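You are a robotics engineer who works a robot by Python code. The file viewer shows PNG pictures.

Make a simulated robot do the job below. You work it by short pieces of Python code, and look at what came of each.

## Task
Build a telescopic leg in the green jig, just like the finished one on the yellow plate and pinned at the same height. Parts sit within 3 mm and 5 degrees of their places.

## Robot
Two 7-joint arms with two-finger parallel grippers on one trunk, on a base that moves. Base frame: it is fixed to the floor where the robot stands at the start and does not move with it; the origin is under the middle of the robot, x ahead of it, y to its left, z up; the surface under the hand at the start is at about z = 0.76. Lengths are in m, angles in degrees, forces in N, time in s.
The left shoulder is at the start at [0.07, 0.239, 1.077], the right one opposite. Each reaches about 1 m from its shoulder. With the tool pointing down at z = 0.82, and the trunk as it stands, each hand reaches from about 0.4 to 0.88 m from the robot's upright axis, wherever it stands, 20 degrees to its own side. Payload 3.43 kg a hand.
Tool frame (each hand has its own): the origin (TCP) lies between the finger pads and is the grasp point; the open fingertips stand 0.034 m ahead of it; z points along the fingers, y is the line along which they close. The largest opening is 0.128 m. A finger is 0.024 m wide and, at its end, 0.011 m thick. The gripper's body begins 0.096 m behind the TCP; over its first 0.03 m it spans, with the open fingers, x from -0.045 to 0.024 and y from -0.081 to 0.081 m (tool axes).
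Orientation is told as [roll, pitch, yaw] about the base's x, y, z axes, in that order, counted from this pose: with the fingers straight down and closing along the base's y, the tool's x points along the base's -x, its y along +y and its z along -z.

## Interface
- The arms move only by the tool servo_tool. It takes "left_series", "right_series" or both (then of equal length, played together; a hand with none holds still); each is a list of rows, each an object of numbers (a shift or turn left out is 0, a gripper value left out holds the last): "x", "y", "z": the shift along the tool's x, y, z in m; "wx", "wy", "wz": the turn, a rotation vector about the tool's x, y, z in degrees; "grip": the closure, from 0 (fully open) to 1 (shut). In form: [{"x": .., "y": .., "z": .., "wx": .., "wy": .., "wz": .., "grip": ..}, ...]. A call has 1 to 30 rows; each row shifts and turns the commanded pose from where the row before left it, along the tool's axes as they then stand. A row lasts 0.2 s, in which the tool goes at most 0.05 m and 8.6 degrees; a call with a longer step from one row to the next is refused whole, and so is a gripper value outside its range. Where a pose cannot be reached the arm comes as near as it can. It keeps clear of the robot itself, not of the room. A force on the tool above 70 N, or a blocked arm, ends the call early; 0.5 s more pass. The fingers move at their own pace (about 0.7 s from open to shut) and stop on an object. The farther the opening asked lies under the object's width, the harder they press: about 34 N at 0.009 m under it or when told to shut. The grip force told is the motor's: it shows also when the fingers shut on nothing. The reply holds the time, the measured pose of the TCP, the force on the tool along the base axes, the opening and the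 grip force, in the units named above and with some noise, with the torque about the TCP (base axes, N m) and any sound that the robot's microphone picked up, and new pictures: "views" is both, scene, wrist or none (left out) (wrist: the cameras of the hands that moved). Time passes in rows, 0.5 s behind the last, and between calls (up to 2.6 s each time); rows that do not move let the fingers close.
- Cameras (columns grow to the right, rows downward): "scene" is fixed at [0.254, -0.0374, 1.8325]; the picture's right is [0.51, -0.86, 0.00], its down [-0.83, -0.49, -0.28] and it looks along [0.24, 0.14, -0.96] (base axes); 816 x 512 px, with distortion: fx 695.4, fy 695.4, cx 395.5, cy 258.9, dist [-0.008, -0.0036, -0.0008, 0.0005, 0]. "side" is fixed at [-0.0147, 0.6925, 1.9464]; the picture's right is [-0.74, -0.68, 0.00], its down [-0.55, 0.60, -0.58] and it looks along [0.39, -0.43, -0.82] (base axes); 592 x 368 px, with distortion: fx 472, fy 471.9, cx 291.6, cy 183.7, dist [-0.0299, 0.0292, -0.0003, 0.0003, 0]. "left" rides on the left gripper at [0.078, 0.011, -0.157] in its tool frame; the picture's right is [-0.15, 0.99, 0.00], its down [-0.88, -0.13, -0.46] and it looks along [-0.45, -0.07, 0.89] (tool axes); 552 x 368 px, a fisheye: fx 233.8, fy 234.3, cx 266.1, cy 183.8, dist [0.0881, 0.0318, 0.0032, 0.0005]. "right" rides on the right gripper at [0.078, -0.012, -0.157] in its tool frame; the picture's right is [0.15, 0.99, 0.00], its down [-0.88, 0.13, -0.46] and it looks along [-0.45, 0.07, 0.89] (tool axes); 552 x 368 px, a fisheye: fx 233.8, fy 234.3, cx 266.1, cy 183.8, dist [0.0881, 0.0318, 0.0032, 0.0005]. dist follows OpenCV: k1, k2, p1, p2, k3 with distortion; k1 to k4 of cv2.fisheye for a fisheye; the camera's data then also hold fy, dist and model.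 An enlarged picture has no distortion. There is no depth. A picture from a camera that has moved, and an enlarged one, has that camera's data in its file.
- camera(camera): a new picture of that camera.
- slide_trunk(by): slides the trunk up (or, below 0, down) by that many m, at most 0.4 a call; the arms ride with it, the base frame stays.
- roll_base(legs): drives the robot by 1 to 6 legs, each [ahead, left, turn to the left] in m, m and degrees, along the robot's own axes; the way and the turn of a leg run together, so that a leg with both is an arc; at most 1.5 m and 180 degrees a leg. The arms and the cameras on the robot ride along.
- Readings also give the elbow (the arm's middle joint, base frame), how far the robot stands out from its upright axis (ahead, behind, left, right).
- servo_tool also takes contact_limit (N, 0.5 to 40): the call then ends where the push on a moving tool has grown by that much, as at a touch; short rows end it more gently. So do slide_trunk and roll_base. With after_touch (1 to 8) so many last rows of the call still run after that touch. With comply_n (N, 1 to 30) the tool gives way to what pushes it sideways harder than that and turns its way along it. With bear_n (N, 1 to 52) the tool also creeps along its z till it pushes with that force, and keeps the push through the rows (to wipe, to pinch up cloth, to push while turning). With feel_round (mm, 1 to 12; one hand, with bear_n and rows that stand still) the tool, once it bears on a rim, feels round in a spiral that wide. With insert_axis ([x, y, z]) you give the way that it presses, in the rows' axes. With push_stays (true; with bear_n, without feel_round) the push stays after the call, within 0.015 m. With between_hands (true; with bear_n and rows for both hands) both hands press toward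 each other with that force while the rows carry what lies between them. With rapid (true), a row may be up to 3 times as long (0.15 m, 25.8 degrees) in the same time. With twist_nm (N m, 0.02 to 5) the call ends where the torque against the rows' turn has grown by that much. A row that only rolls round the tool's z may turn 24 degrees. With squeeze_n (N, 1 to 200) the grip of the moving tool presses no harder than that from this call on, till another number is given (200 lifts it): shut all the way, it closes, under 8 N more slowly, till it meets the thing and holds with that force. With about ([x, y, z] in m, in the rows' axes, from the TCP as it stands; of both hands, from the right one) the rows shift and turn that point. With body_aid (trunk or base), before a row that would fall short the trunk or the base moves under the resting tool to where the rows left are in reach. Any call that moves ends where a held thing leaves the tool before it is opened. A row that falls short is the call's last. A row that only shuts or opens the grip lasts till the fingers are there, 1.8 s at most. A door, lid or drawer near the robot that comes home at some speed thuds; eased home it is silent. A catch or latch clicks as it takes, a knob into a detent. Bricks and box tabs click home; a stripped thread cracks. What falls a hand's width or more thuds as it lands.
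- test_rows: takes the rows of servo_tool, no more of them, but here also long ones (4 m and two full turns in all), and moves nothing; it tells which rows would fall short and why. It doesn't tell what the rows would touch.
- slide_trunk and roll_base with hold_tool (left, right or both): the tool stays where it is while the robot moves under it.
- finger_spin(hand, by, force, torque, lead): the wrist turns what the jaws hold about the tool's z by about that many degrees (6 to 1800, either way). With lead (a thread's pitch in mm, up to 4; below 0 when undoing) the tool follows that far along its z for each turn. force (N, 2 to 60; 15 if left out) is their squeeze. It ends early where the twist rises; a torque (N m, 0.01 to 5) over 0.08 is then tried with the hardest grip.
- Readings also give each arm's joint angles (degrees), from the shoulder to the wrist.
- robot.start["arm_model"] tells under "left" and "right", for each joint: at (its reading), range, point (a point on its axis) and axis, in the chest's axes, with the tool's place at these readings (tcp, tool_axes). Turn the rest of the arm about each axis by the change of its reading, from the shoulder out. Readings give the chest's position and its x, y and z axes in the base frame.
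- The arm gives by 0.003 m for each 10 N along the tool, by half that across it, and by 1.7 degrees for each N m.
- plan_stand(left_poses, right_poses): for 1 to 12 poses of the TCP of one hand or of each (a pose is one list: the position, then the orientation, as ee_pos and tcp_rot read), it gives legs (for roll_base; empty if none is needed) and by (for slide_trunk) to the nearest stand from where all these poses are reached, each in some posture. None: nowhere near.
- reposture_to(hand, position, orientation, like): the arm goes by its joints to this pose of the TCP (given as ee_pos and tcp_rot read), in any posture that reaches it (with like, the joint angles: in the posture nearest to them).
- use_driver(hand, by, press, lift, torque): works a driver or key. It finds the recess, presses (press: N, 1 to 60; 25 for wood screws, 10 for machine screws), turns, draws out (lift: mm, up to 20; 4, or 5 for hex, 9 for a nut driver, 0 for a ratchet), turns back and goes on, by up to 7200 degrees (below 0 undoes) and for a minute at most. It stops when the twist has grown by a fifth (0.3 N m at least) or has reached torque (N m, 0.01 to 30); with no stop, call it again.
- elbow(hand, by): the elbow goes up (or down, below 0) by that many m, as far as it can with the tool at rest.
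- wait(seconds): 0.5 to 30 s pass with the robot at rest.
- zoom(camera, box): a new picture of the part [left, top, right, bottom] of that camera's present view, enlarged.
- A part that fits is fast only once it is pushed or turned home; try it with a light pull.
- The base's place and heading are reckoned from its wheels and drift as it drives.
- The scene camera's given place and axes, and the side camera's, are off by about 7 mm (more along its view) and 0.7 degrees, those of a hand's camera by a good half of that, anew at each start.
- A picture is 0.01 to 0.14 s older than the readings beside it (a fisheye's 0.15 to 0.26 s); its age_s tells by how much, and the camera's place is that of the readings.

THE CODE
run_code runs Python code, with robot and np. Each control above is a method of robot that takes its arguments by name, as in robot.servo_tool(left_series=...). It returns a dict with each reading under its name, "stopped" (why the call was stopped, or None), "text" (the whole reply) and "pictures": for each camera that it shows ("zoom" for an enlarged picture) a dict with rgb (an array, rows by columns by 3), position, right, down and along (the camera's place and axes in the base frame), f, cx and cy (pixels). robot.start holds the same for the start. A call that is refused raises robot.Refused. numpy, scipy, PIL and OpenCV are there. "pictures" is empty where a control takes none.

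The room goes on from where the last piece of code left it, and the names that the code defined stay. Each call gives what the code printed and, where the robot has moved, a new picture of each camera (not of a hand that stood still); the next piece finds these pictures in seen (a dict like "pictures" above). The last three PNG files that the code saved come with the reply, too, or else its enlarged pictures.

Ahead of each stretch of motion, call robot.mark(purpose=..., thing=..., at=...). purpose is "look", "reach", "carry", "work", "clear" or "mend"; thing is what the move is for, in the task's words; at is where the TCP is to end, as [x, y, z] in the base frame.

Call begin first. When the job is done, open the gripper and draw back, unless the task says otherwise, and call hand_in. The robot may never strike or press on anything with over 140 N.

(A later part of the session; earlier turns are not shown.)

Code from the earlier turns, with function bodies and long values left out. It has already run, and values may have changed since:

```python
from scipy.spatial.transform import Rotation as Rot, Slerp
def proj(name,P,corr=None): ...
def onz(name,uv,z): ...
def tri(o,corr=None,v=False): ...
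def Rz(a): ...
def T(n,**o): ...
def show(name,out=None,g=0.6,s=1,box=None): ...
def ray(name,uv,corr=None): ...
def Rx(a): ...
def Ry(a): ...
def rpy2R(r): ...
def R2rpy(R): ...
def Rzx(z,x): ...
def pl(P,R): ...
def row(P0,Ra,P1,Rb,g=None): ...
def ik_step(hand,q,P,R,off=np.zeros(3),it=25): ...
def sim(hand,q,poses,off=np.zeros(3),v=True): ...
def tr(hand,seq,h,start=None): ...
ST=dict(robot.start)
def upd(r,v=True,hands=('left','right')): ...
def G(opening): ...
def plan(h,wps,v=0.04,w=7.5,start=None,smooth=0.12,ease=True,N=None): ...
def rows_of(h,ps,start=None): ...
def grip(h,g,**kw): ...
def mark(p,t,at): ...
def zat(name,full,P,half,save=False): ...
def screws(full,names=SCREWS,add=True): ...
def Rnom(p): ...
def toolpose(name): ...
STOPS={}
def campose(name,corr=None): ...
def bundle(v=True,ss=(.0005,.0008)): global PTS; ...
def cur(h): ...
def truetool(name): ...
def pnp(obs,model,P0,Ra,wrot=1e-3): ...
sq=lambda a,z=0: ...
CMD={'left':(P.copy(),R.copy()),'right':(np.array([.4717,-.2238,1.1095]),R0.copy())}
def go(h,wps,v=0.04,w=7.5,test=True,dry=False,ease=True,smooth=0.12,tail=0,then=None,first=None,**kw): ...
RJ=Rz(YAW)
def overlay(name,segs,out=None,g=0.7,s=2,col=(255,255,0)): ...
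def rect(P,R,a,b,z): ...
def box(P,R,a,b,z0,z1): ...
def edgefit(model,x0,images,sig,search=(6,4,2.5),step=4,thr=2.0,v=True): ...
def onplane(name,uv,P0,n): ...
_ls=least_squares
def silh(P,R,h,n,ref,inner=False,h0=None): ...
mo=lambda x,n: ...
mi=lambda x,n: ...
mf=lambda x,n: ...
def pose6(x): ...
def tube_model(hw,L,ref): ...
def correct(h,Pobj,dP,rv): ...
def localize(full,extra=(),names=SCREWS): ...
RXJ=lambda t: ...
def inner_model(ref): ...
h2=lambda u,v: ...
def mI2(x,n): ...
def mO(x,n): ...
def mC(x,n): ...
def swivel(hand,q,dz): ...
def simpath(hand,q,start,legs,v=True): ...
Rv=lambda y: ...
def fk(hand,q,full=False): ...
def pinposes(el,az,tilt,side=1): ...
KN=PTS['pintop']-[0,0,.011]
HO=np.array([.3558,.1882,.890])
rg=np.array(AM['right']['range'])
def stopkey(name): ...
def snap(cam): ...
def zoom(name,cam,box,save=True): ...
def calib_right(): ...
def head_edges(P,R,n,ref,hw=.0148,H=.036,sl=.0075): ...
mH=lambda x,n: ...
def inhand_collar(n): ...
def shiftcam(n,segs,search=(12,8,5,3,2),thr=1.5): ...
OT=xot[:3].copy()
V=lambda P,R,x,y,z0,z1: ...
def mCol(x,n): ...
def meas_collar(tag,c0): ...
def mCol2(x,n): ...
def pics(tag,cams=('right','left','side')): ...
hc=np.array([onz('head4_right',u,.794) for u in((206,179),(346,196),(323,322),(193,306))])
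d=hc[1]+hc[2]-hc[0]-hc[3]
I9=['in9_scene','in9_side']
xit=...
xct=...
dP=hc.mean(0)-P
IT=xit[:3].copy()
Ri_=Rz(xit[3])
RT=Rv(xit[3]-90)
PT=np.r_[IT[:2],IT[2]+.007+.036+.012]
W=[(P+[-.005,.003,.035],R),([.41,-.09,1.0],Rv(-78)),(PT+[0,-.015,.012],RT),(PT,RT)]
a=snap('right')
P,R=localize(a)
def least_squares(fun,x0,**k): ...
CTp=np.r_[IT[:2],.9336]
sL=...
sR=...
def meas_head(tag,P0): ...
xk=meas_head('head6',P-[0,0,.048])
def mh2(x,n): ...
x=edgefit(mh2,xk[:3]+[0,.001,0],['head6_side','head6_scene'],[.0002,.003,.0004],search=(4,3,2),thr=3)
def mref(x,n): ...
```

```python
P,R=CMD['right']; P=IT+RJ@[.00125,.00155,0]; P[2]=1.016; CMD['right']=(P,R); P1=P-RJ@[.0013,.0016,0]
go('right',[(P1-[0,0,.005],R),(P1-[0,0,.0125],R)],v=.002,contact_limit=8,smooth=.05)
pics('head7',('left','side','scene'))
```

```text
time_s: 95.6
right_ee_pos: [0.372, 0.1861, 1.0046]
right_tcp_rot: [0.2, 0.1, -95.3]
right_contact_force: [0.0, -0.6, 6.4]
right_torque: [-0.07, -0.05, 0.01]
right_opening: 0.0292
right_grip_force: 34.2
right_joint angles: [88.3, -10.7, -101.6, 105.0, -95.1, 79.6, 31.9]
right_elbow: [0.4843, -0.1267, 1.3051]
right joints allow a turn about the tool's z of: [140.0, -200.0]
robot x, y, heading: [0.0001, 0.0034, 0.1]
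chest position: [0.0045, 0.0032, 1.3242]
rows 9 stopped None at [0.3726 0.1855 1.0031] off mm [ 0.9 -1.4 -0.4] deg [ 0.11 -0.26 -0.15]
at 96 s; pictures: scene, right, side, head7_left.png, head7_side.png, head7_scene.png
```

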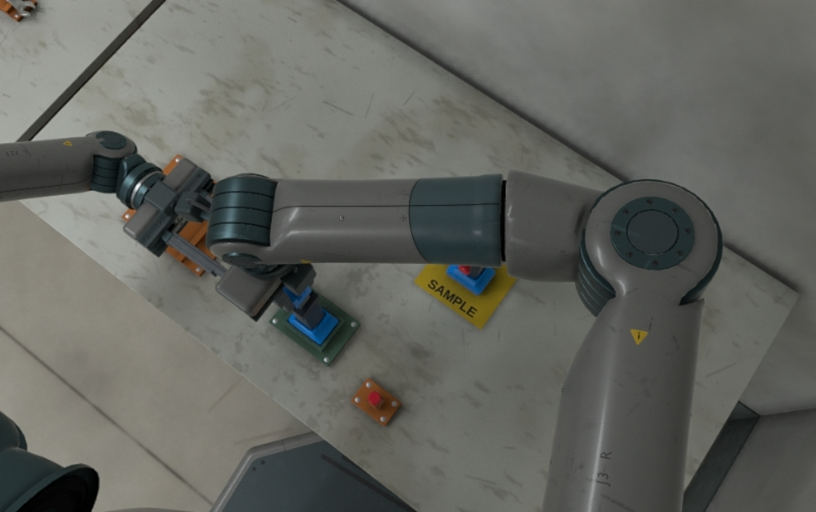

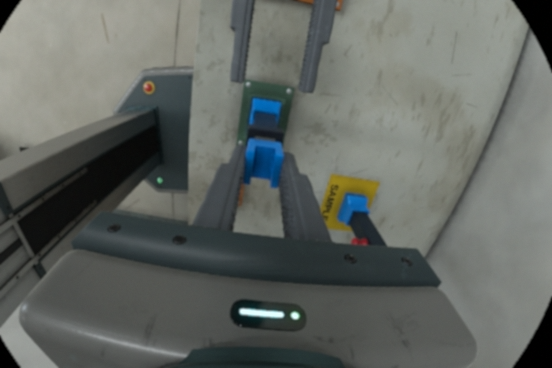

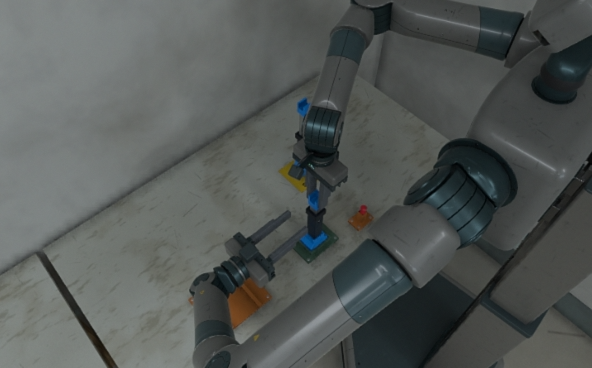

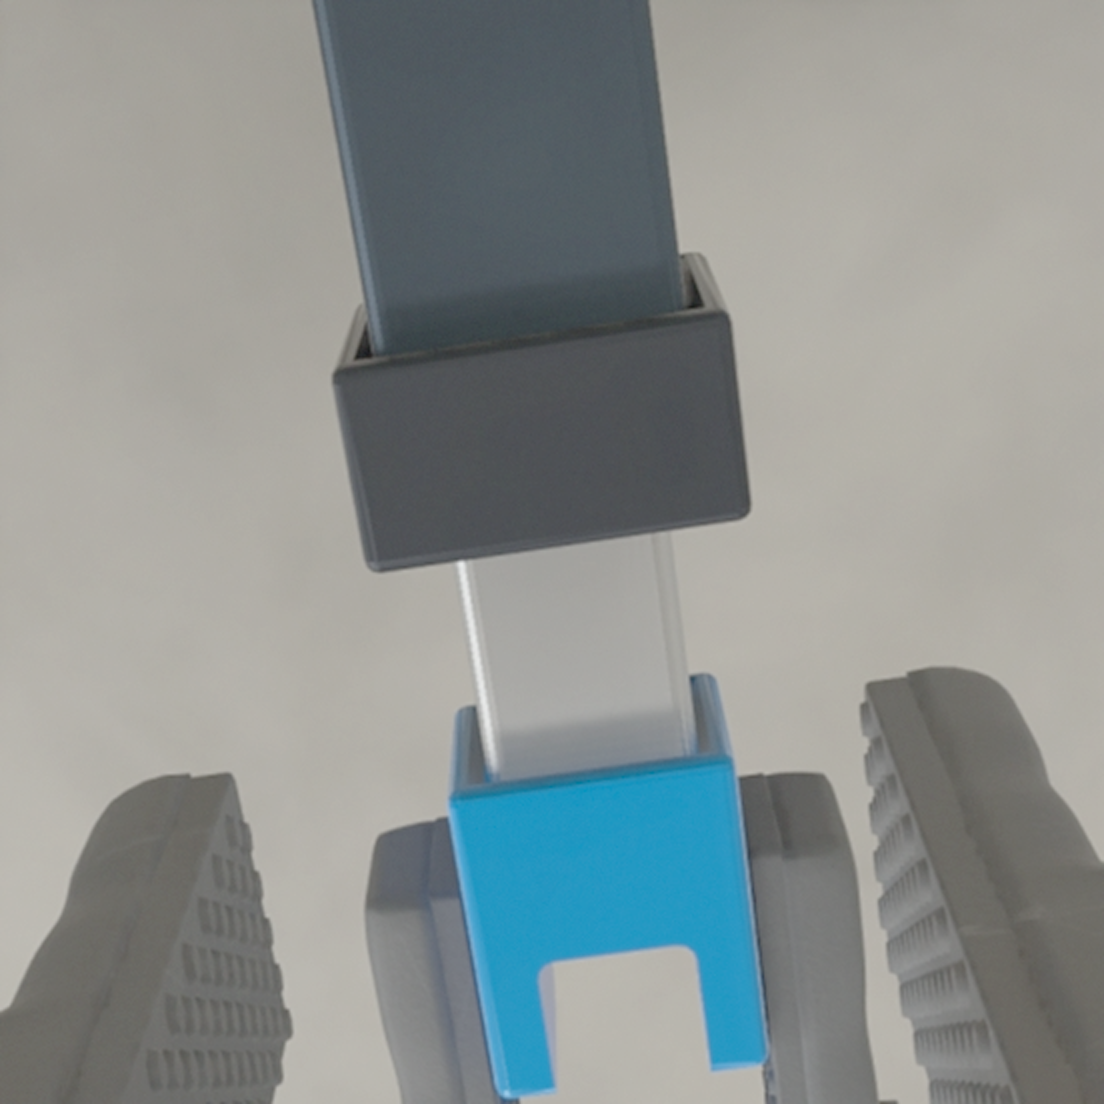

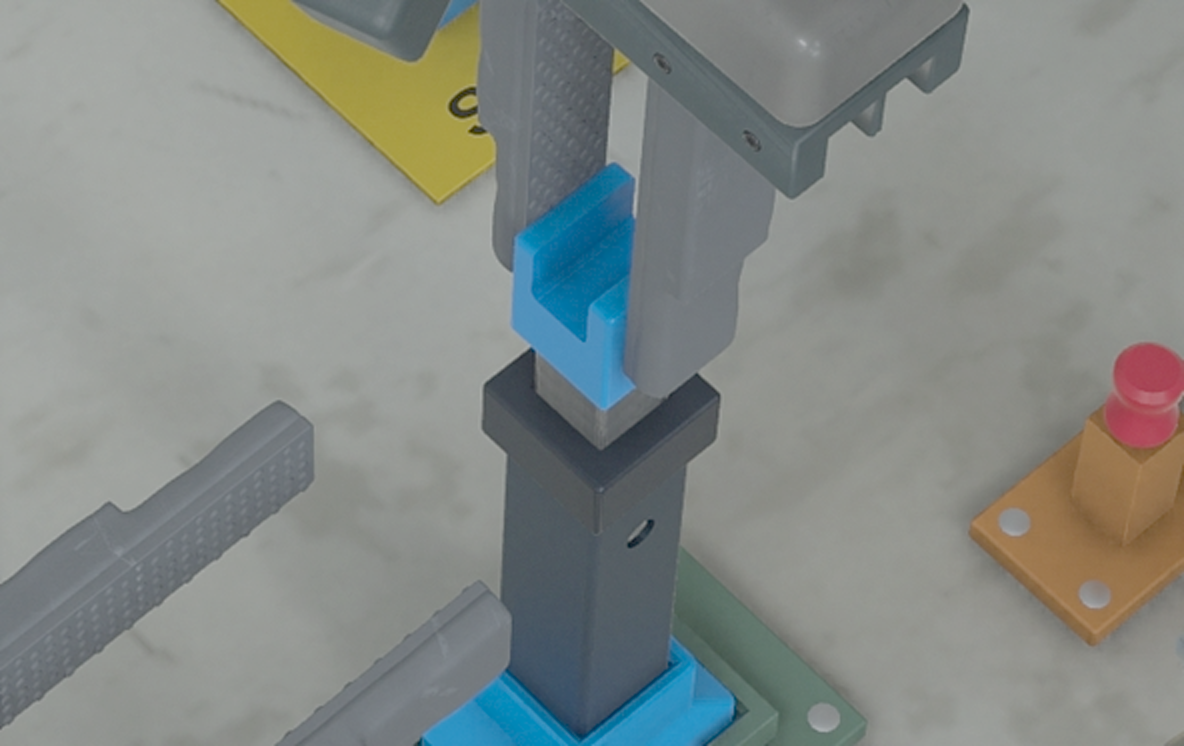

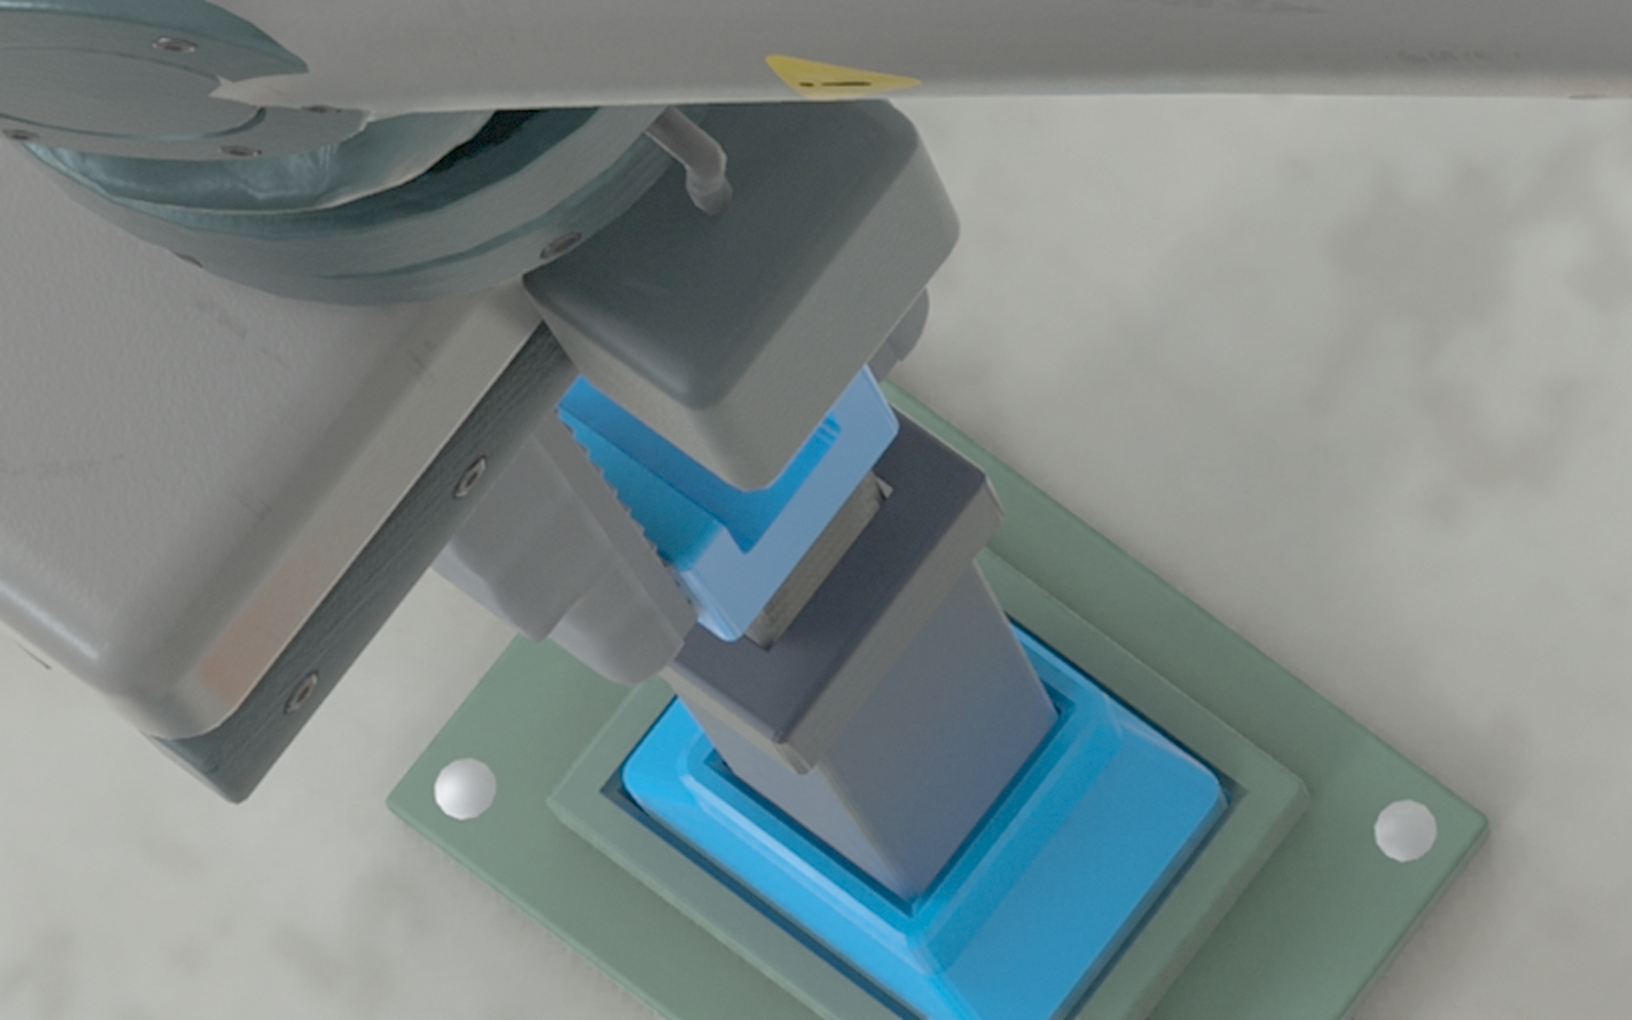

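```python
P,R=CMD['right']; P1=P+RJ@[.0003,-.0001,0]
mark('work','blue fork head',P1-[0,0,.014])
go('right',[(P1-[0,0,.003],R),(P1-[0,0,.021],R)],v=.0015,contact_limit=20,smooth=.05)
pics('head8',('left',))
```

```text
time_s: 99.0
right_ee_pos: [0.3729, 0.1861, 0.9925]
right_tcp_rot: [0.1, -0.2, -95.4]
right_contact_force: [0.1, -2.0, 0.4]
right_torque: [-0.17, 0.0, 0.01]
right_opening: 0.0292
right_grip_force: 33.8
right_joint angles: [87.3, -11.0, -102.6, 104.3, -95.9, 79.2, 31.6]
right_elbow: [0.4863, -0.1254, 1.2988]
right joints allow a turn about the tool's z of: [140.0, -200.0]
robot x, y, heading: [0.0001, 0.0034, 0.1]
chest position: [0.0051, 0.0034, 1.3237]
heard: snap
stopped in row 15 (right hand): the force on the tool changed by as much as was asked; the commanded pose now lies on the row's line, as far along as the tool got
rows 16 stopped stopped in row 15 (right hand): the force on the tool changed by as much as was asked; the commanded pose now lies on the row's line, as far along as the tool got at [0.3728 0.186  0.9903] off mm [ 0.9 -0.7  7.8] deg [-0.07 -0.08 -0.03]
at 99 s; pictures: scene, right, side, head8_left.png
```

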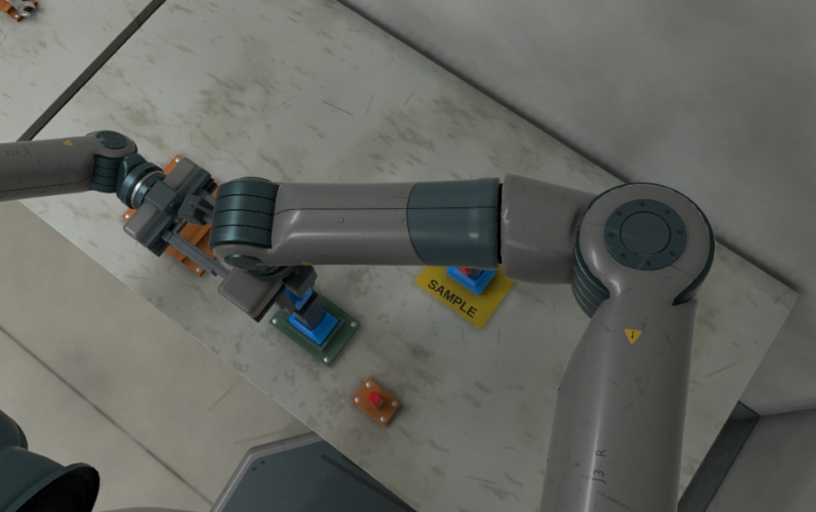

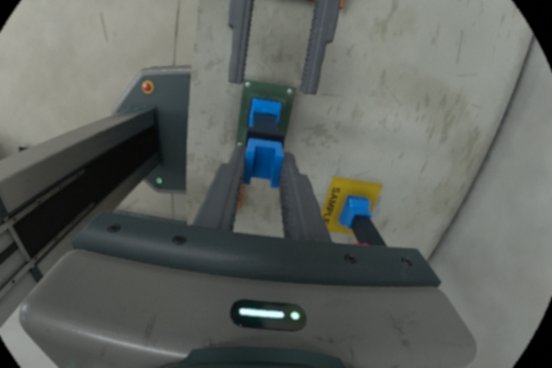

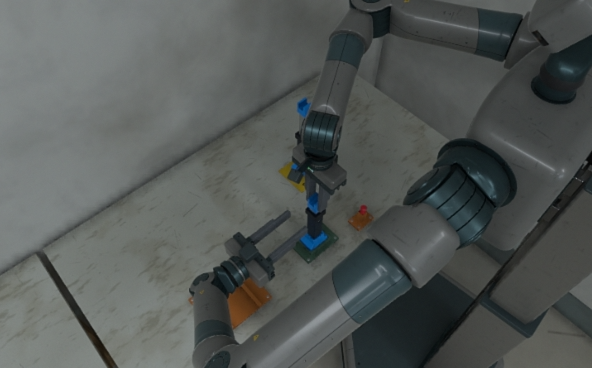

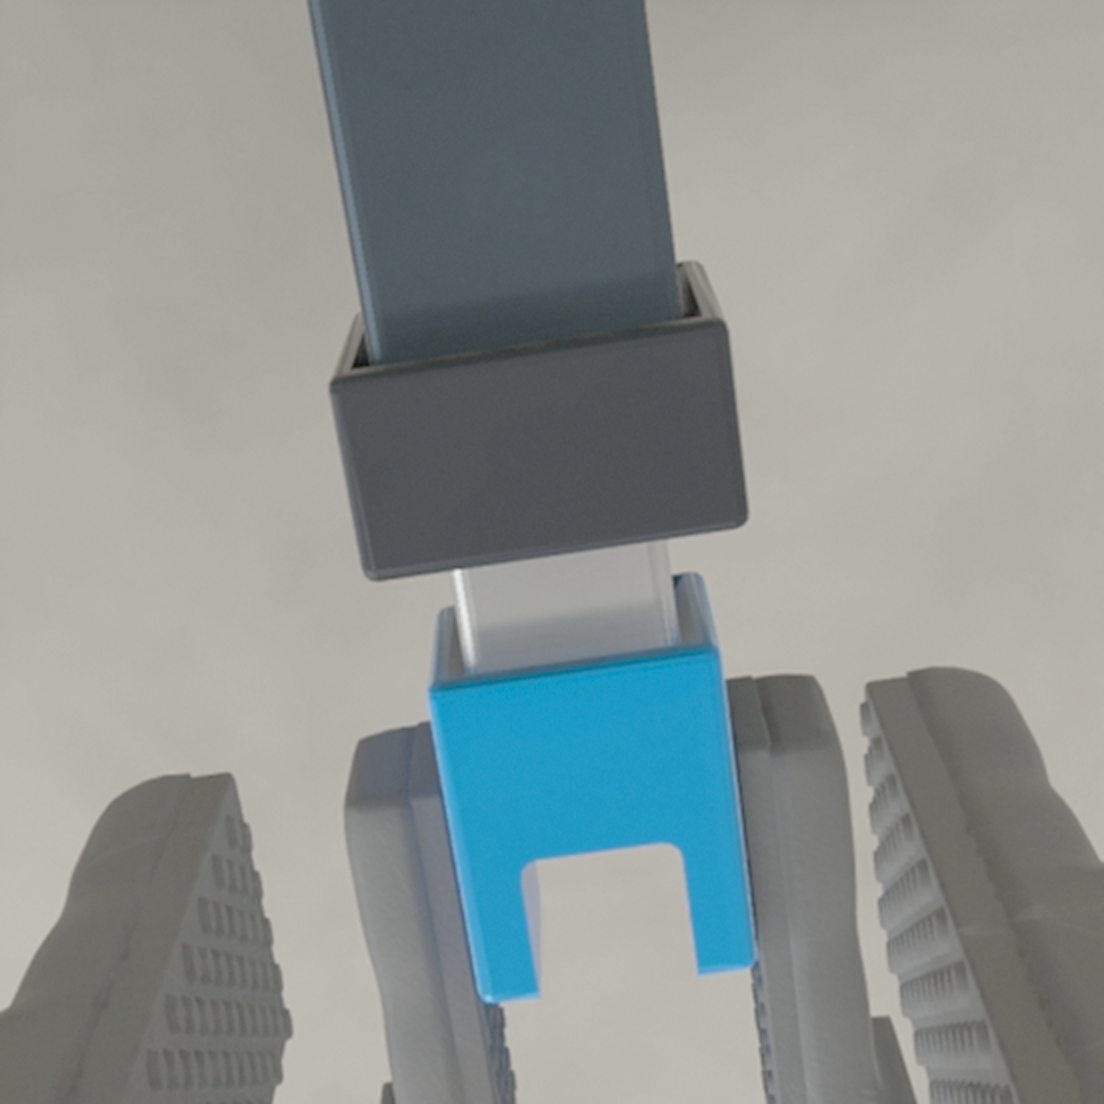

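```python
CH=np.array(ST['chest position'])
def handpts(P,R,o=.04):
    g=lambda xs,ys,zs: np.array([[x,y,z] for x in xs for y in ys for z in zs]); L=np.linspace
    pts=np.r_[g([-.012,.012],[-o/2-.012,-o/2,o/2,o/2+.012],L(.034,0,4)),g([-.012,.012],[-o/2-.02,o/2+.02],L(0,-.096,6)),g(L(-.045,.024,4),L(-.083,.083,9),L(-.096,-.15,4)),
      g([.05,.078,.105],[-.035,0,.035],[-.145,-.17,-.205]),g([-.085,-.06],[-.022,.022],[-.11,-.165]),g([-.05,0,.05],[-.05,0,.05],L(-.17,-.28,4))]
    return P+pts@R.T
def boxd(pts,c,hs):
    q=np.abs((pts-c)@RJ)-hs; return np.linalg.norm(np.maximum(q,0),axis=1).min()
AX=np.r_[IT[:2],0]
def clear(P,R,lift=0,nf=56):
    p=handpts(P,R); zt=.9925+lift
    return dict(leg=min(boxd(p[nf:],AX+[0,0,.87+lift/2],[.02,.02,.11+lift/2]),boxd(p,AX+[0,0,.785],[.03,.04,.025])),legf=boxd(p[:nf],AX+[0,0,.87+lift/2],[.015,.015,.11+lift/2]),
      rh=min(boxd(p,AX+[0,0,zt+.03],[.036,.012,.065]),boxd(p,AX+[0,-.01,zt+.19],[.083,.06,.095])),table=p[:,2].min()-.76,holder=boxd(p[nf:],np.r_[KN[:2],.785],[.01,.01,.025]))
def lposes(el,az,tilt,side):
    c,s=np.cos(np.radians(el)),np.sin(np.radians(el)); B=Rzx([0,-c,-s],[0,0,side]); return Rz(az)@B,RJ@Rx(tilt)@Ry(-90)@B
def simc(q,start,W,lift=0):
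    cl={};em=0;j6=999;dq=0;mg=999
    for P,R,g in plan('left',W,start=start):
        q0=q; q,e=ik_step('left',q,P,R); em=max(em,e); j6=min(j6,abs(q[5])); dq=max(dq,np.abs(q-q0).max()); mg=min(mg,np.minimum(q-rg[:,0],rg[:,1]-q).min())
        for k,v in clear(P,R,lift).items(): cl[k]=round(min(cl.get(k,9),float(v)),3)
    return q,f"{np.round(q)} err {em:.3f} j6min {j6:.0f} dq {dq:.0f} mg {mg:.0f} elb {np.round(fk('left',q,True)[2][3],2)} {cl}"
PL,RL=CMD['left']
for side in(-1,1):
 for el in(30,45,60):
  for az in(35,60):
    Rp,_=lposes(el,az,0,side); Pp=KN-Rp[:,2]*.024
    Rm=RL@Rot.from_rotvec(Rot.from_matrix(RL.T@Rp).as_rotvec()*.5).as_matrix()
    qp,s=simc(np.array(ST['left_joint angles']),CMD['left'],[([.28,.25,.93],Rm),(Pp-Rp[:,2]*.05,Rp),(Pp,Rp)]); print('side',side,'el',el,'az',az,s)
    for tilt in(0,30):
        _,Ri=lposes(el,az,tilt,side); Pi_=HO-RJ[:,0]*.011-Ri[:,2]*.024
        print('      t',tilt,simc(qp,(Pp,Rp),[(Pp+[0,0,.05],Rp),(Pi_-RJ[:,0]*.055,Ri),(Pi_,Ri)],.075)[1])
```

```text
side -1 el 30 az 35 [-17.  40. -45. 130.  12. -29.   2.] err 0.000 j6min 5 dq 14 mg 9 elb [-0.01  0.5   0.99] {'leg': 0.018, 'legf': 0.029, 'rh': 0.025, 'table': 0.045, 'holder': 0.113}
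      t 0 [-25.  50. -21. 109. -26.  42. -39.] err 0.000 j6min 1 dq 6 mg 7 elb [-0.02  0.56  1.05] {'leg': 0.018, 'legf': 0.0, 'rh': 0.048, 'table': 0.046, 'holder': 0.119}
      t 30 [ -3.  73. -55. 130. -30.   1. -42.] err 0.000 j6min 1 dq 10 mg 6 elb [0.08 0.65 1.17] {'leg': 0.018, 'legf': 0.0, 'rh': 0.037, 'table': 0.057, 'holder': 0.119}
side -1 el 30 az 60 [ -13.   36.  -65.  131.  136.   50. -123.] err 0.000 j6min 15 dq 56 mg 6 elb [0.   0.47 0.97] {'leg': 0.056, 'legf': 0.033, 'rh': 0.034, 'table': 0.045, 'holder': 0.114}
      t 0 [ 10.  67. -75. 109.  25.  41. -85.] err 0.000 j6min 32 dq 11 mg 6 elb [0.11 0.63 1.13] {'leg': 0.04, 'legf': 0.0, 'rh': 0.079, 'table': 0.043, 'holder': 0.12}
      t 30 [   9.   75.  -69.  130.   84.    4. -155.] err 0.000 j6min 4 dq 5 mg 5 elb [0.11 0.65 1.19] {'leg': 0.045, 'legf': 0.0, 'rh': 0.057, 'table': 0.057, 'holder': 0.12}
side -1 el 45 az 35 [ 21.  46. -87. 137.  -5. -55.  43.] err 0.000 j6min 8 dq 18 mg 0 elb [0.19 0.53 1.03] {'leg': 0.016, 'legf': 0.029, 'rh': 0.001, 'table': 0.045, 'holder': 0.117}
      t 0 [  14.   66.  -89.  115. -124.  -46.   62.] err 0.003 j6min 41 dq 11 mg 0 elb [0.12 0.62 1.13] {'leg': 0.018, 'legf': 0.0, 'rh': 0.017, 'table': 0.047, 'holder': 0.126}
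      t 30 [  28.   72. -103.  132.  -78.  -35.    1.] err 0.011 j6min 35 dq 7 mg 0 elb [0.14 0.64 1.18] {'leg': 0.017, 'legf': 0.0, 'rh': 0.017, 'table': 0.057, 'holder': 0.126}
side -1 el 45 az 60 [-36.   2. -24. 138.  -3. -59. -14.] err 0.014 j6min 7 dq 37 mg 0 elb [-0.16  0.25  0.96] {'leg': 0.048, 'legf': 0.032, 'rh': 0.034, 'table': 0.045, 'holder': 0.118}
      t 0 [-36.  40. -12. 115. -28.  32. -42.] err 0.005 j6min 1 dq 8 mg 0 elb [-0.1   0.51  1.04] {'leg': 0.04, 'legf': 0.0, 'rh': 0.057, 'table': 0.047, 'holder': 0.127}
      t 30 [-31.  60. -28. 132. -36.  -6. -49.] err 0.008 j6min 3 dq 6 mg 0 elb [-0.02  0.61  1.11] {'leg': 0.045, 'legf': 0.0, 'rh': 0.054, 'table': 0.057, 'holder': 0.127}
side -1 el 60 az 35 [ -10.   20.  -37.  139. -164.   88.  172.] err 0.024 j6min 11 dq 99 mg 0 elb [0.02 0.37 0.92] {'leg': 0.005, 'legf': 0.028, 'rh': 0.0, 'table': 0.046, 'holder': 0.122}
      t 0 [ -29.   53.  -39.  119. -129.  -32.   58.] err 0.034 j6min 14 dq 76 mg 0 elb [-0.04  0.57  1.07] {'leg': 0.018, 'legf': 0.0, 'rh': 0.015, 'table': 0.047, 'holder': 0.133}
      t 30 [ -44.   33.  -10.  131. -122.    7.   21.] err 0.043 j6min 0 dq 86 mg 0 elb [-0.16  0.47  1.04] {'leg': 0.018, 'legf': 0.0, 'rh': 0.008, 'table': 0.058, 'holder': 0.133}
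side -1 el 60 az 60 [  4.  27. -65. 140.  -5. -93.  39.] err 0.043 j6min 3 dq 22 mg 0 elb [0.11 0.41 0.93] {'leg': 0.033, 'legf': 0.029, 'rh': 0.014, 'table': 0.046, 'holder': 0.123}
      t 0 [  14.   62.  -98.  119. -104.  -59.   40.] err 0.020 j6min 59 dq 8 mg 0 elb [0.12 0.61 1.1 ] {'leg': 0.042, 'legf': 0.0, 'rh': 0.045, 'table': 0.047, 'holder': 0.134}
      t 30 [  30.   64. -115.  131.  -79.  -62.   -5.] err 0.022 j6min 62 dq 6 mg 0 elb [0.17 0.61 1.13] {'leg': 0.044, 'legf': 0.0, 'rh': 0.044, 'table': 0.058, 'holder': 0.133}
side 1 el 30 az 35 [ -19.   38.  -42.  130. -164.   29.   -4.] err 0.000 j6min 19 dq 20 mg 0 elb [-0.02  0.49  0.99] {'leg': 0.019, 'legf': 0.023, 'rh': 0.015, 'table': 0.045, 'holder': 0.113}
      t 0 [  -0.   65.  -61.  109. -164.  -40.  -77.] err 0.000 j6min 1 dq 7 mg 0 elb [0.08 0.62 1.12] {'leg': 0.019, 'legf': 0.0, 'rh': 0.06, 'table': 0.042, 'holder': 0.119}
      t 30 [  -2.   73.  -56.  130. -163.   -1.  -89.] err 0.000 j6min 1 dq 10 mg 0 elb [0.08 0.65 1.17] {'leg': 0.019, 'legf': 0.0, 'rh': 0.047, 'table': 0.057, 'holder': 0.119}
side 1 el 30 az 60 [ -44.    1.  -17.  131. -164.   32.  -32.] err 0.025 j6min 22 dq 27 mg 0 elb [-0.2   0.24  0.99] {'leg': 0.056, 'legf': 0.023, 'rh': 0.007, 'table': 0.045, 'holder': 0.114}
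      t 0 [  -0.   65.  -61.  109. -164.  -40.  -77.] err 0.000 j6min 1 dq 7 mg 0 elb [0.08 0.62 1.12] {'leg': 0.04, 'legf': 0.0, 'rh': 0.095, 'table': 0.036, 'holder': 0.12}
      t 30 [  -2.   73.  -56.  130. -163.   -1.  -89.] err 0.000 j6min 0 dq 10 mg 0 elb [0.08 0.65 1.17] {'leg': 0.045, 'legf': 0.0, 'rh': 0.057, 'table': 0.057, 'holder': 0.12}
side 1 el 45 az 35 [ -15.   31.  -40.  137. -164.   59.   -4.] err 0.008 j6min 37 dq 19 mg 0 elb [-0.01  0.45  0.95] {'leg': 0.018, 'legf': 0.022, 'rh': 0.0, 'table': 0.045, 'holder': 0.117}
      t 0 [ -26.   55.  -34.  115. -164.  -30.  -82.] err 0.003 j6min 1 dq 11 mg 0 elb [-0.02  0.59  1.08] {'leg': 0.018, 'legf': 0.0, 'rh': 0.028, 'table': 0.047, 'holder': 0.126}
      t 30 [ -34.   56.  -22.  132. -162.    5. -104.] err 0.011 j6min 3 dq 10 mg 0 elb [-0.04  0.59  1.1 ] {'leg': 0.017, 'legf': 0.0, 'rh': 0.024, 'table': 0.057, 'holder': 0.126}
side 1 el 45 az 60 [ -43.  -23.   -4.  137. -164.   61.  -53.] err 0.043 j6min 35 dq 43 mg 0 elb [-0.18  0.07  1.02] {'leg': 0.055, 'legf': 0.023, 'rh': 0.0, 'table': 0.045, 'holder': 0.118}
      t 0 [ -24.   57.  -38.  115. -158.  -31.  -87.] err 0.015 j6min 2 dq 9 mg 0 elb [-0.01  0.59  1.09] {'leg': 0.04, 'legf': 0.0, 'rh': 0.071, 'table': 0.045, 'holder': 0.127}
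      t 30 [ -35.   55.  -21.  132. -148.    6. -118.] err 0.015 j6min 3 dq 7 mg 0 elb [-0.05  0.59  1.1 ] {'leg': 0.045, 'legf': 0.0, 'rh': 0.061, 'table': 0.057, 'holder': 0.127}
side 1 el 60 az 35 [   0.   30.  -52.  139. -164.   84.    8.] err 0.019 j6min 53 dq 30 mg 0 elb [0.09 0.43 0.94] {'leg': 0.0, 'legf': 0.022, 'rh': 0.0, 'table': 0.046, 'holder': 0.122}
      t 0 [ -29.   53.  -39.  119. -129.  -32. -122.] err 0.032 j6min 14 dq 57 mg 0 elb [-0.04  0.57  1.07] {'leg': 0.018, 'legf': 0.0, 'rh': 0.015, 'table': 0.047, 'holder': 0.133}
      t 30 [ -44.   33.  -10.  131. -122.    7. -159.] err 0.042 j6min 0 dq 68 mg 0 elb [-0.16  0.47  1.04] {'leg': 0.018, 'legf': 0.0, 'rh': 0.008, 'table': 0.058, 'holder': 0.133}
side 1 el 60 az 60 [  78.   -2. -147.  139. -164.   88.  134.] err 0.039 j6min 48 dq 46 mg 0 elb [0.48 0.21 1.21] {'leg': 0.043, 'legf': 0.023, 'rh': 0.0, 'table': 0.046, 'holder': 0.122}
      t 0 [  85.   -6. -147.  144. -164.  115.   57.] err 0.301 j6min 89 dq 9 mg 0 elb [0.49 0.18 1.26] {'leg': 0.042, 'legf': 0.0, 'rh': 0.045, 'table': 0.047, 'holder': 0.134}
      t 30 [  81.   -2. -147.  144. -164.  115.   26.] err 0.242 j6min 89 dq 7 mg 0 elb [0.49 0.21 1.23] {'leg': 0.044, 'legf': 0.0, 'rh': 0.044, 'table': 0.058, 'holder': 0.133}
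at 99 s; pictures: none, as the robot has not moved
```

```python
pics('leg1',('side','scene'))
def mleg(x,n):
    C=CTp+x[:3]; Rr=Rz(x[3])
    if 'scene' in n: return [rect(C,Rr,.0186,.0186,-.018)[1],V(C,Rr,.0184,-.0184,0,-.018),(C+Rr@[-.0186,-.018,-.018],C+Rr@[-.0186,0,-.018]),(C+Rr@[.0186,-.018,0],C+Rr@[.0186,-.006,0])]
    return [V(C,Rr,s*.0184,s*.0184,0,-.018) for s in(1,-1)]+[(C+Rr@[.0186,.018,0],C+Rr@[.0186,.004,0])]
for tag in('leg1','head7'):
    x=edgefit(mleg,np.r_[0,0,0,-5.5],[tag+'_side',tag+'_scene'],[.002,.002,.001,1],search=(8,5,3,2),thr=2); print(tag,RJ.T@x[:3],x[3])
    if tag=='leg1': overlay('leg1_scene',mleg(x,'scene')); overlay('leg1_side',mleg(x,'side'))
print(upd(robot.wait(seconds=1),False)['text'])
```

```text
edgefit n 62 median 0.13
leg1 [-0.0001  0.0005 -0.0003] -5.64889982833038
edgefit n 62 median 0.19
head7 [-0.0002 -0.0002 -0.    ] -5.826586867362152
time_s: 100.0
left_ee_pos: [0.3798, 0.2839, 0.9478]
left_tcp_rot: [-149.1, -89.8, 54.1]
left_contact_force: [-0.2, 0.6, 0.0]
left_mean force: [-0.03, 0.03, -0.24]
left_torque: [-0.03, 0.05, -0.03]
left_opening: 0.0498
left_grip_force: 0.0
left_joint angles: [25.5, 68.8, -68.9, 95.0, -11.8, 69.1, 50.1]
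left_elbow: [0.1615, 0.6276, 1.1621]
right_ee_pos: [0.3726, 0.186, 0.9925]
right_tcp_rot: [0.1, -0.1, -95.4]
right_contact_force: [0.2, -0.9, 0.2]
right_mean force: [-0.25, -1.56, 0.28]
right_torque: [-0.12, -0.03, 0.01]
right_opening: 0.0292
right_grip_force: 34.2
right_joint angles: [87.2, -11.0, -102.6, 104.3, -96.0, 79.1, 31.6]
right_elbow: [0.4837, -0.1257, 1.2972]
trunk travel left (down, up): [-0.805, 0.135]
robot x, y, heading: [0.0001, 0.0034, 0.1]
stands out: [0.558, 0.299, 0.706, 0.306]
chest position: [0.0049, 0.0032, 1.3241]
chest axes: [[1.0, 0.0, -0.0032], [0.0, 1.0, -0.0024], [0.0032, 0.0024, 1.0]]
at 100 s; pictures: scene, left, side, leg1_scene.png, leg1_scene_ov.png, leg1_side_ov.png
```

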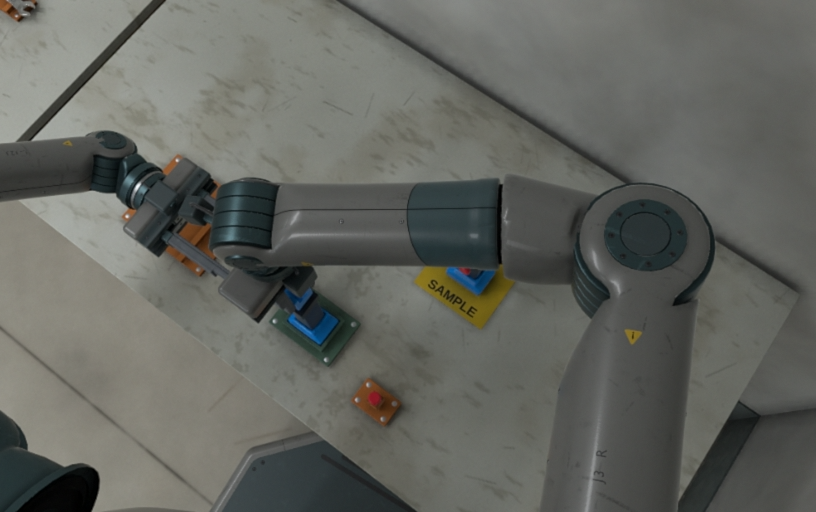

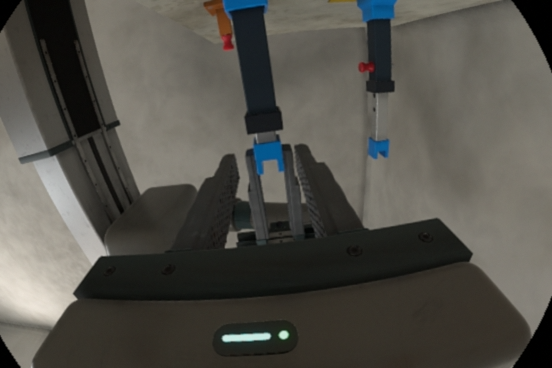

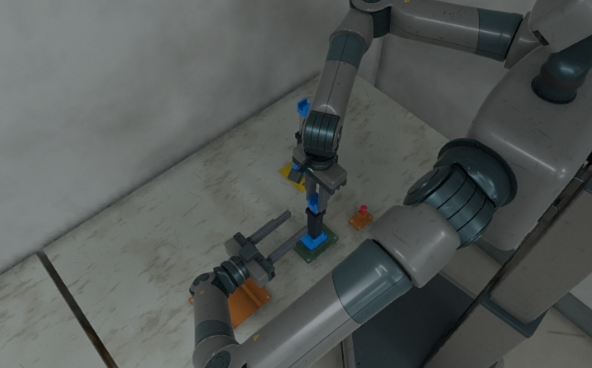

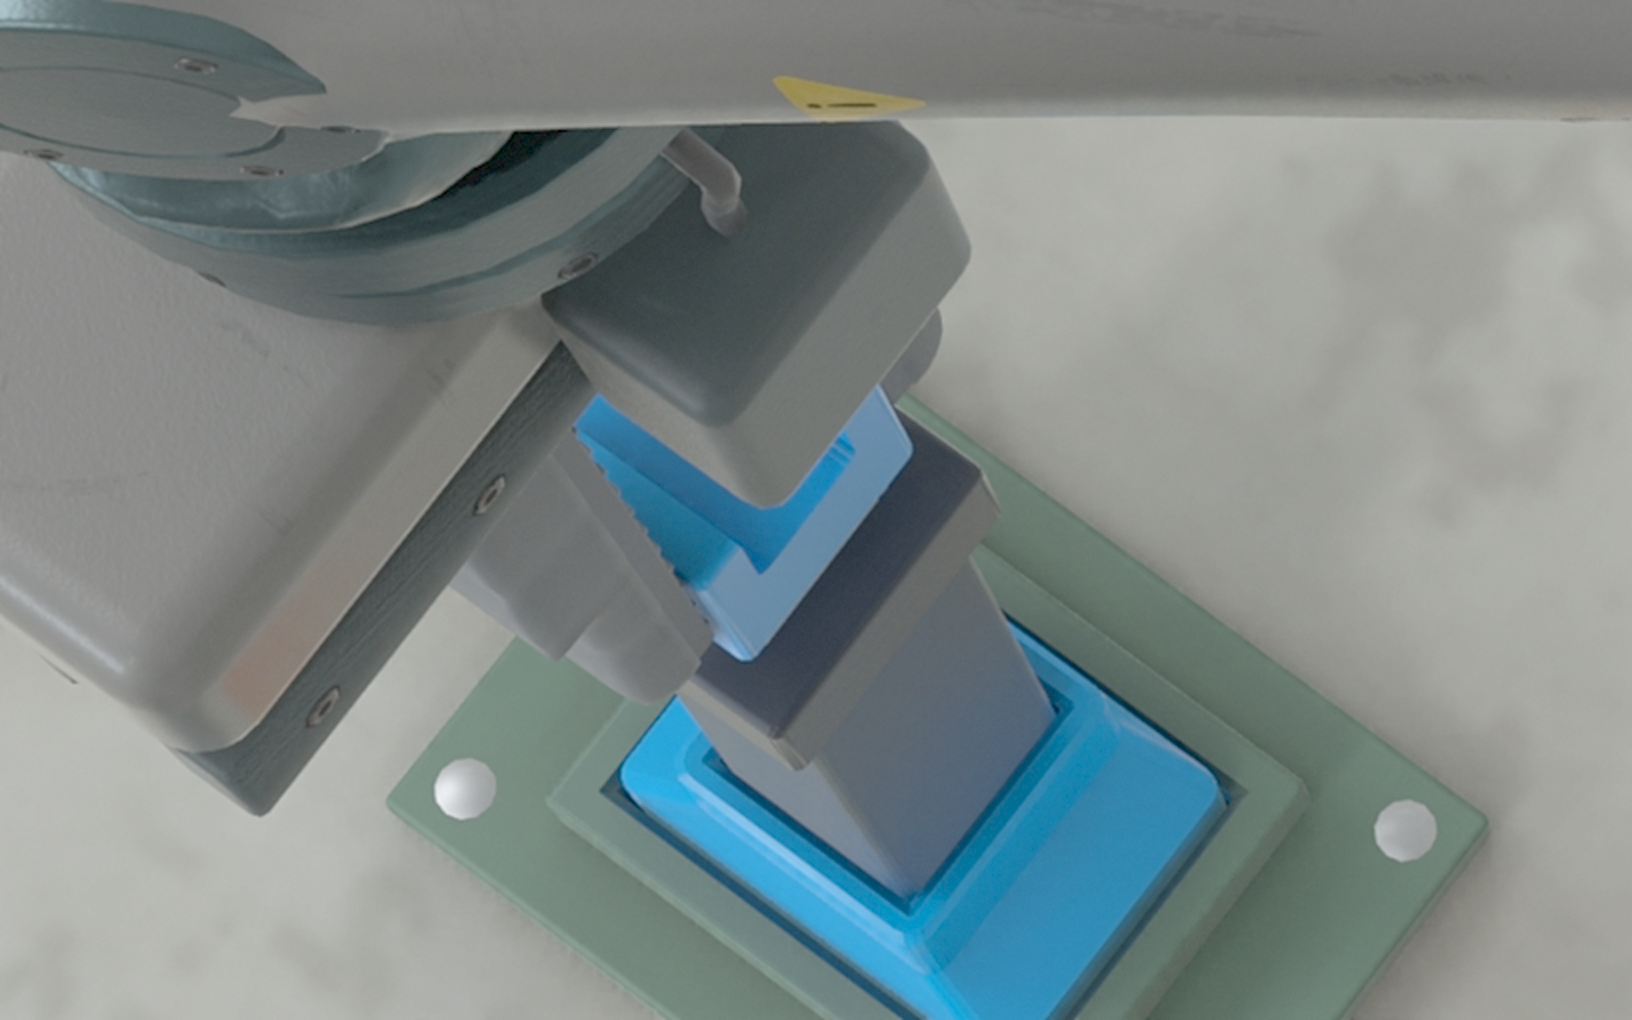

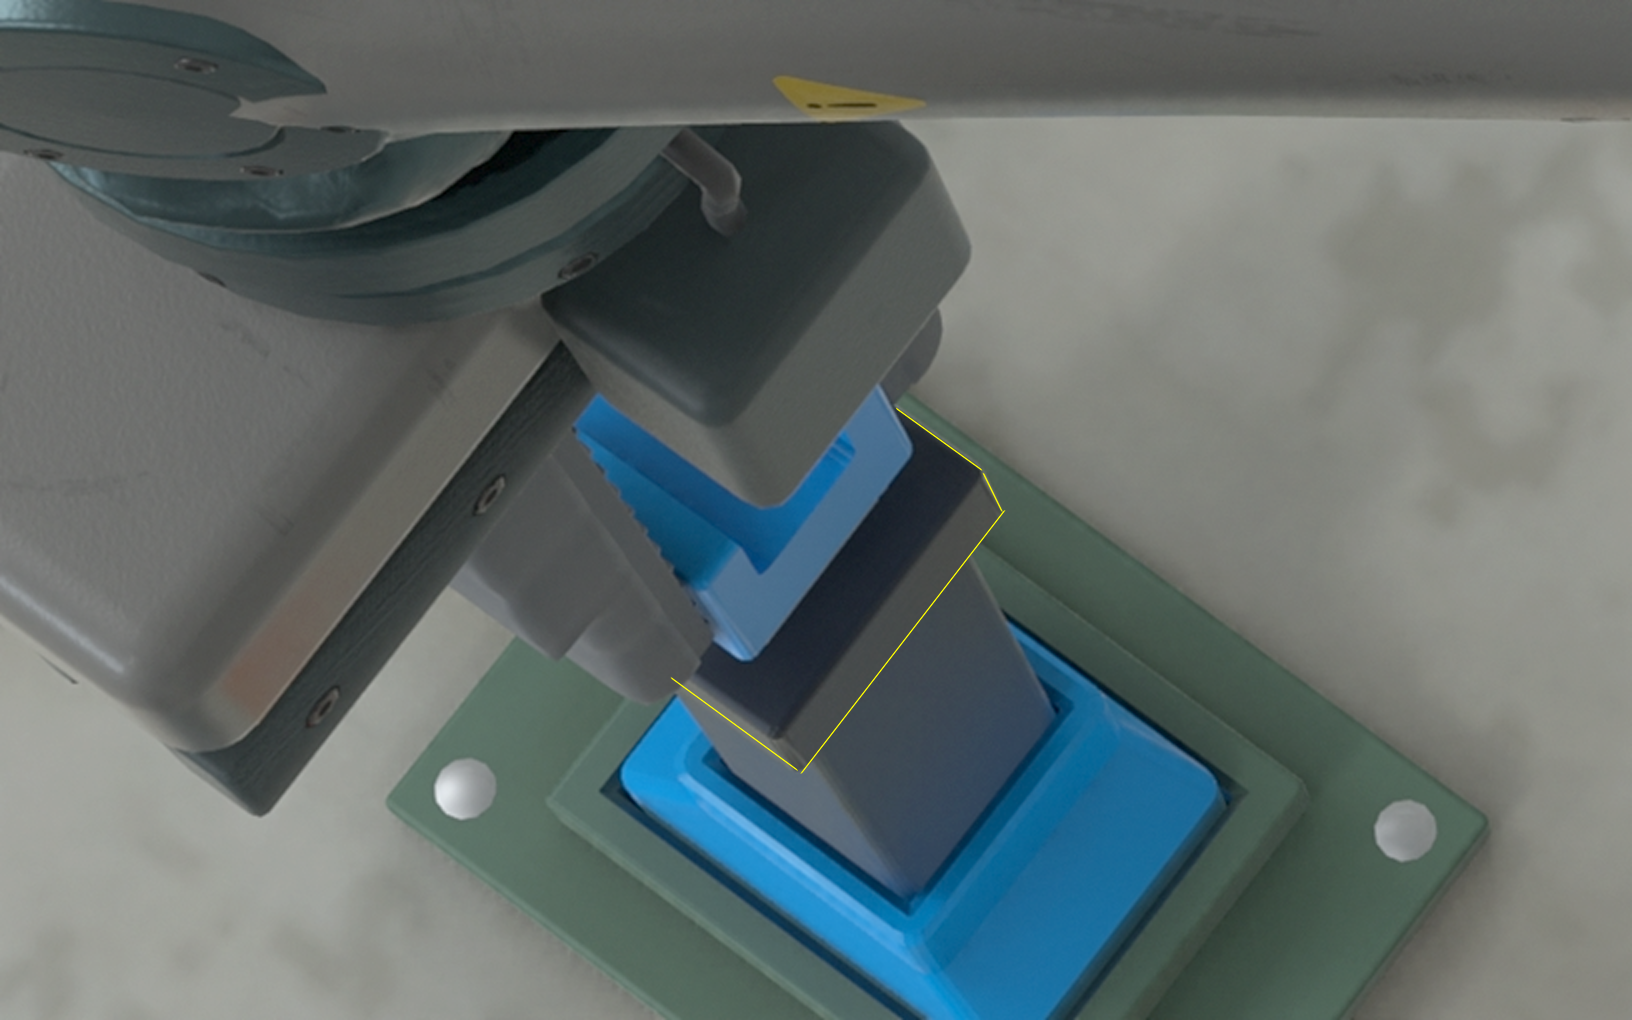

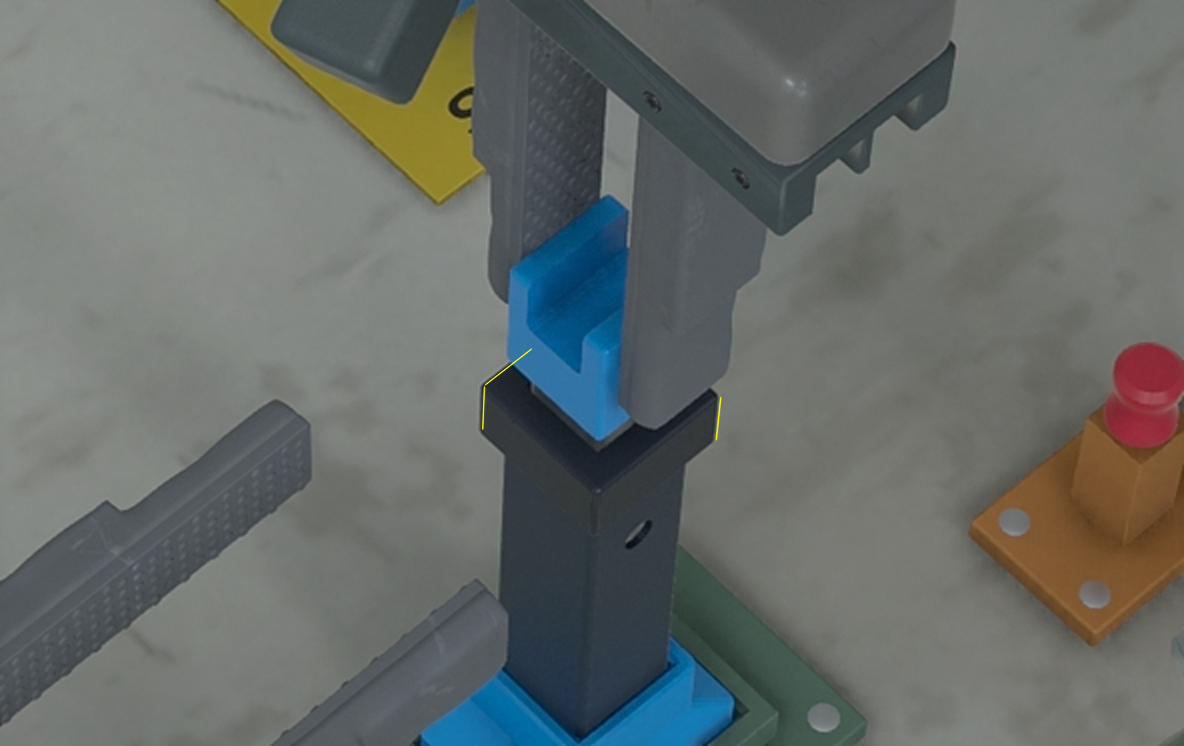

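```python
zoom('rest_left','left',[215,85,315,185],False)
P,R=CMD['right']; P1=P+RJ@[0,-.0011,.004]
mark('work','silver inner tube',P1+[0,0,.0716])
go('right',[(P1,R),(P1+[0,0,.0716],R)],v=.005,contact_limit=5.5,smooth=.04,tail=2)
zoom('lift_left','left',[195,60,345,240]); pics('lift',('side','scene'))
```

```text
time_s: 104.2
right_ee_pos: [0.3701, 0.185, 1.0669]
right_tcp_rot: [0.2, 0.1, -95.5]
right_contact_force: [-0.4, 0.0, -2.2]
right_mean force: [0.25, -0.05, -2.3]
right_torque: [0.03, -0.09, -0.02]
right_opening: 0.0292
right_grip_force: 34.1
right_joint angles: [93.2, -10.0, -95.6, 106.8, -89.2, 83.1, 32.1]
right_elbow: [0.4883, -0.1343, 1.347]
right joints allow a turn about the tool's z of: [140.0, -200.0]
robot x, y, heading: [0.0001, 0.0034, 0.1]
chest position: [0.0052, 0.0035, 1.324]
rows 20 stopped None at [0.3729 0.185  1.0666] off mm [ 1.1 -1.3  0.3] deg [ 0.25 -0.38 -0.17]
at 104 s; pictures: scene, right, side, lift_left.png, lift_side.png, lift_scene.png
```

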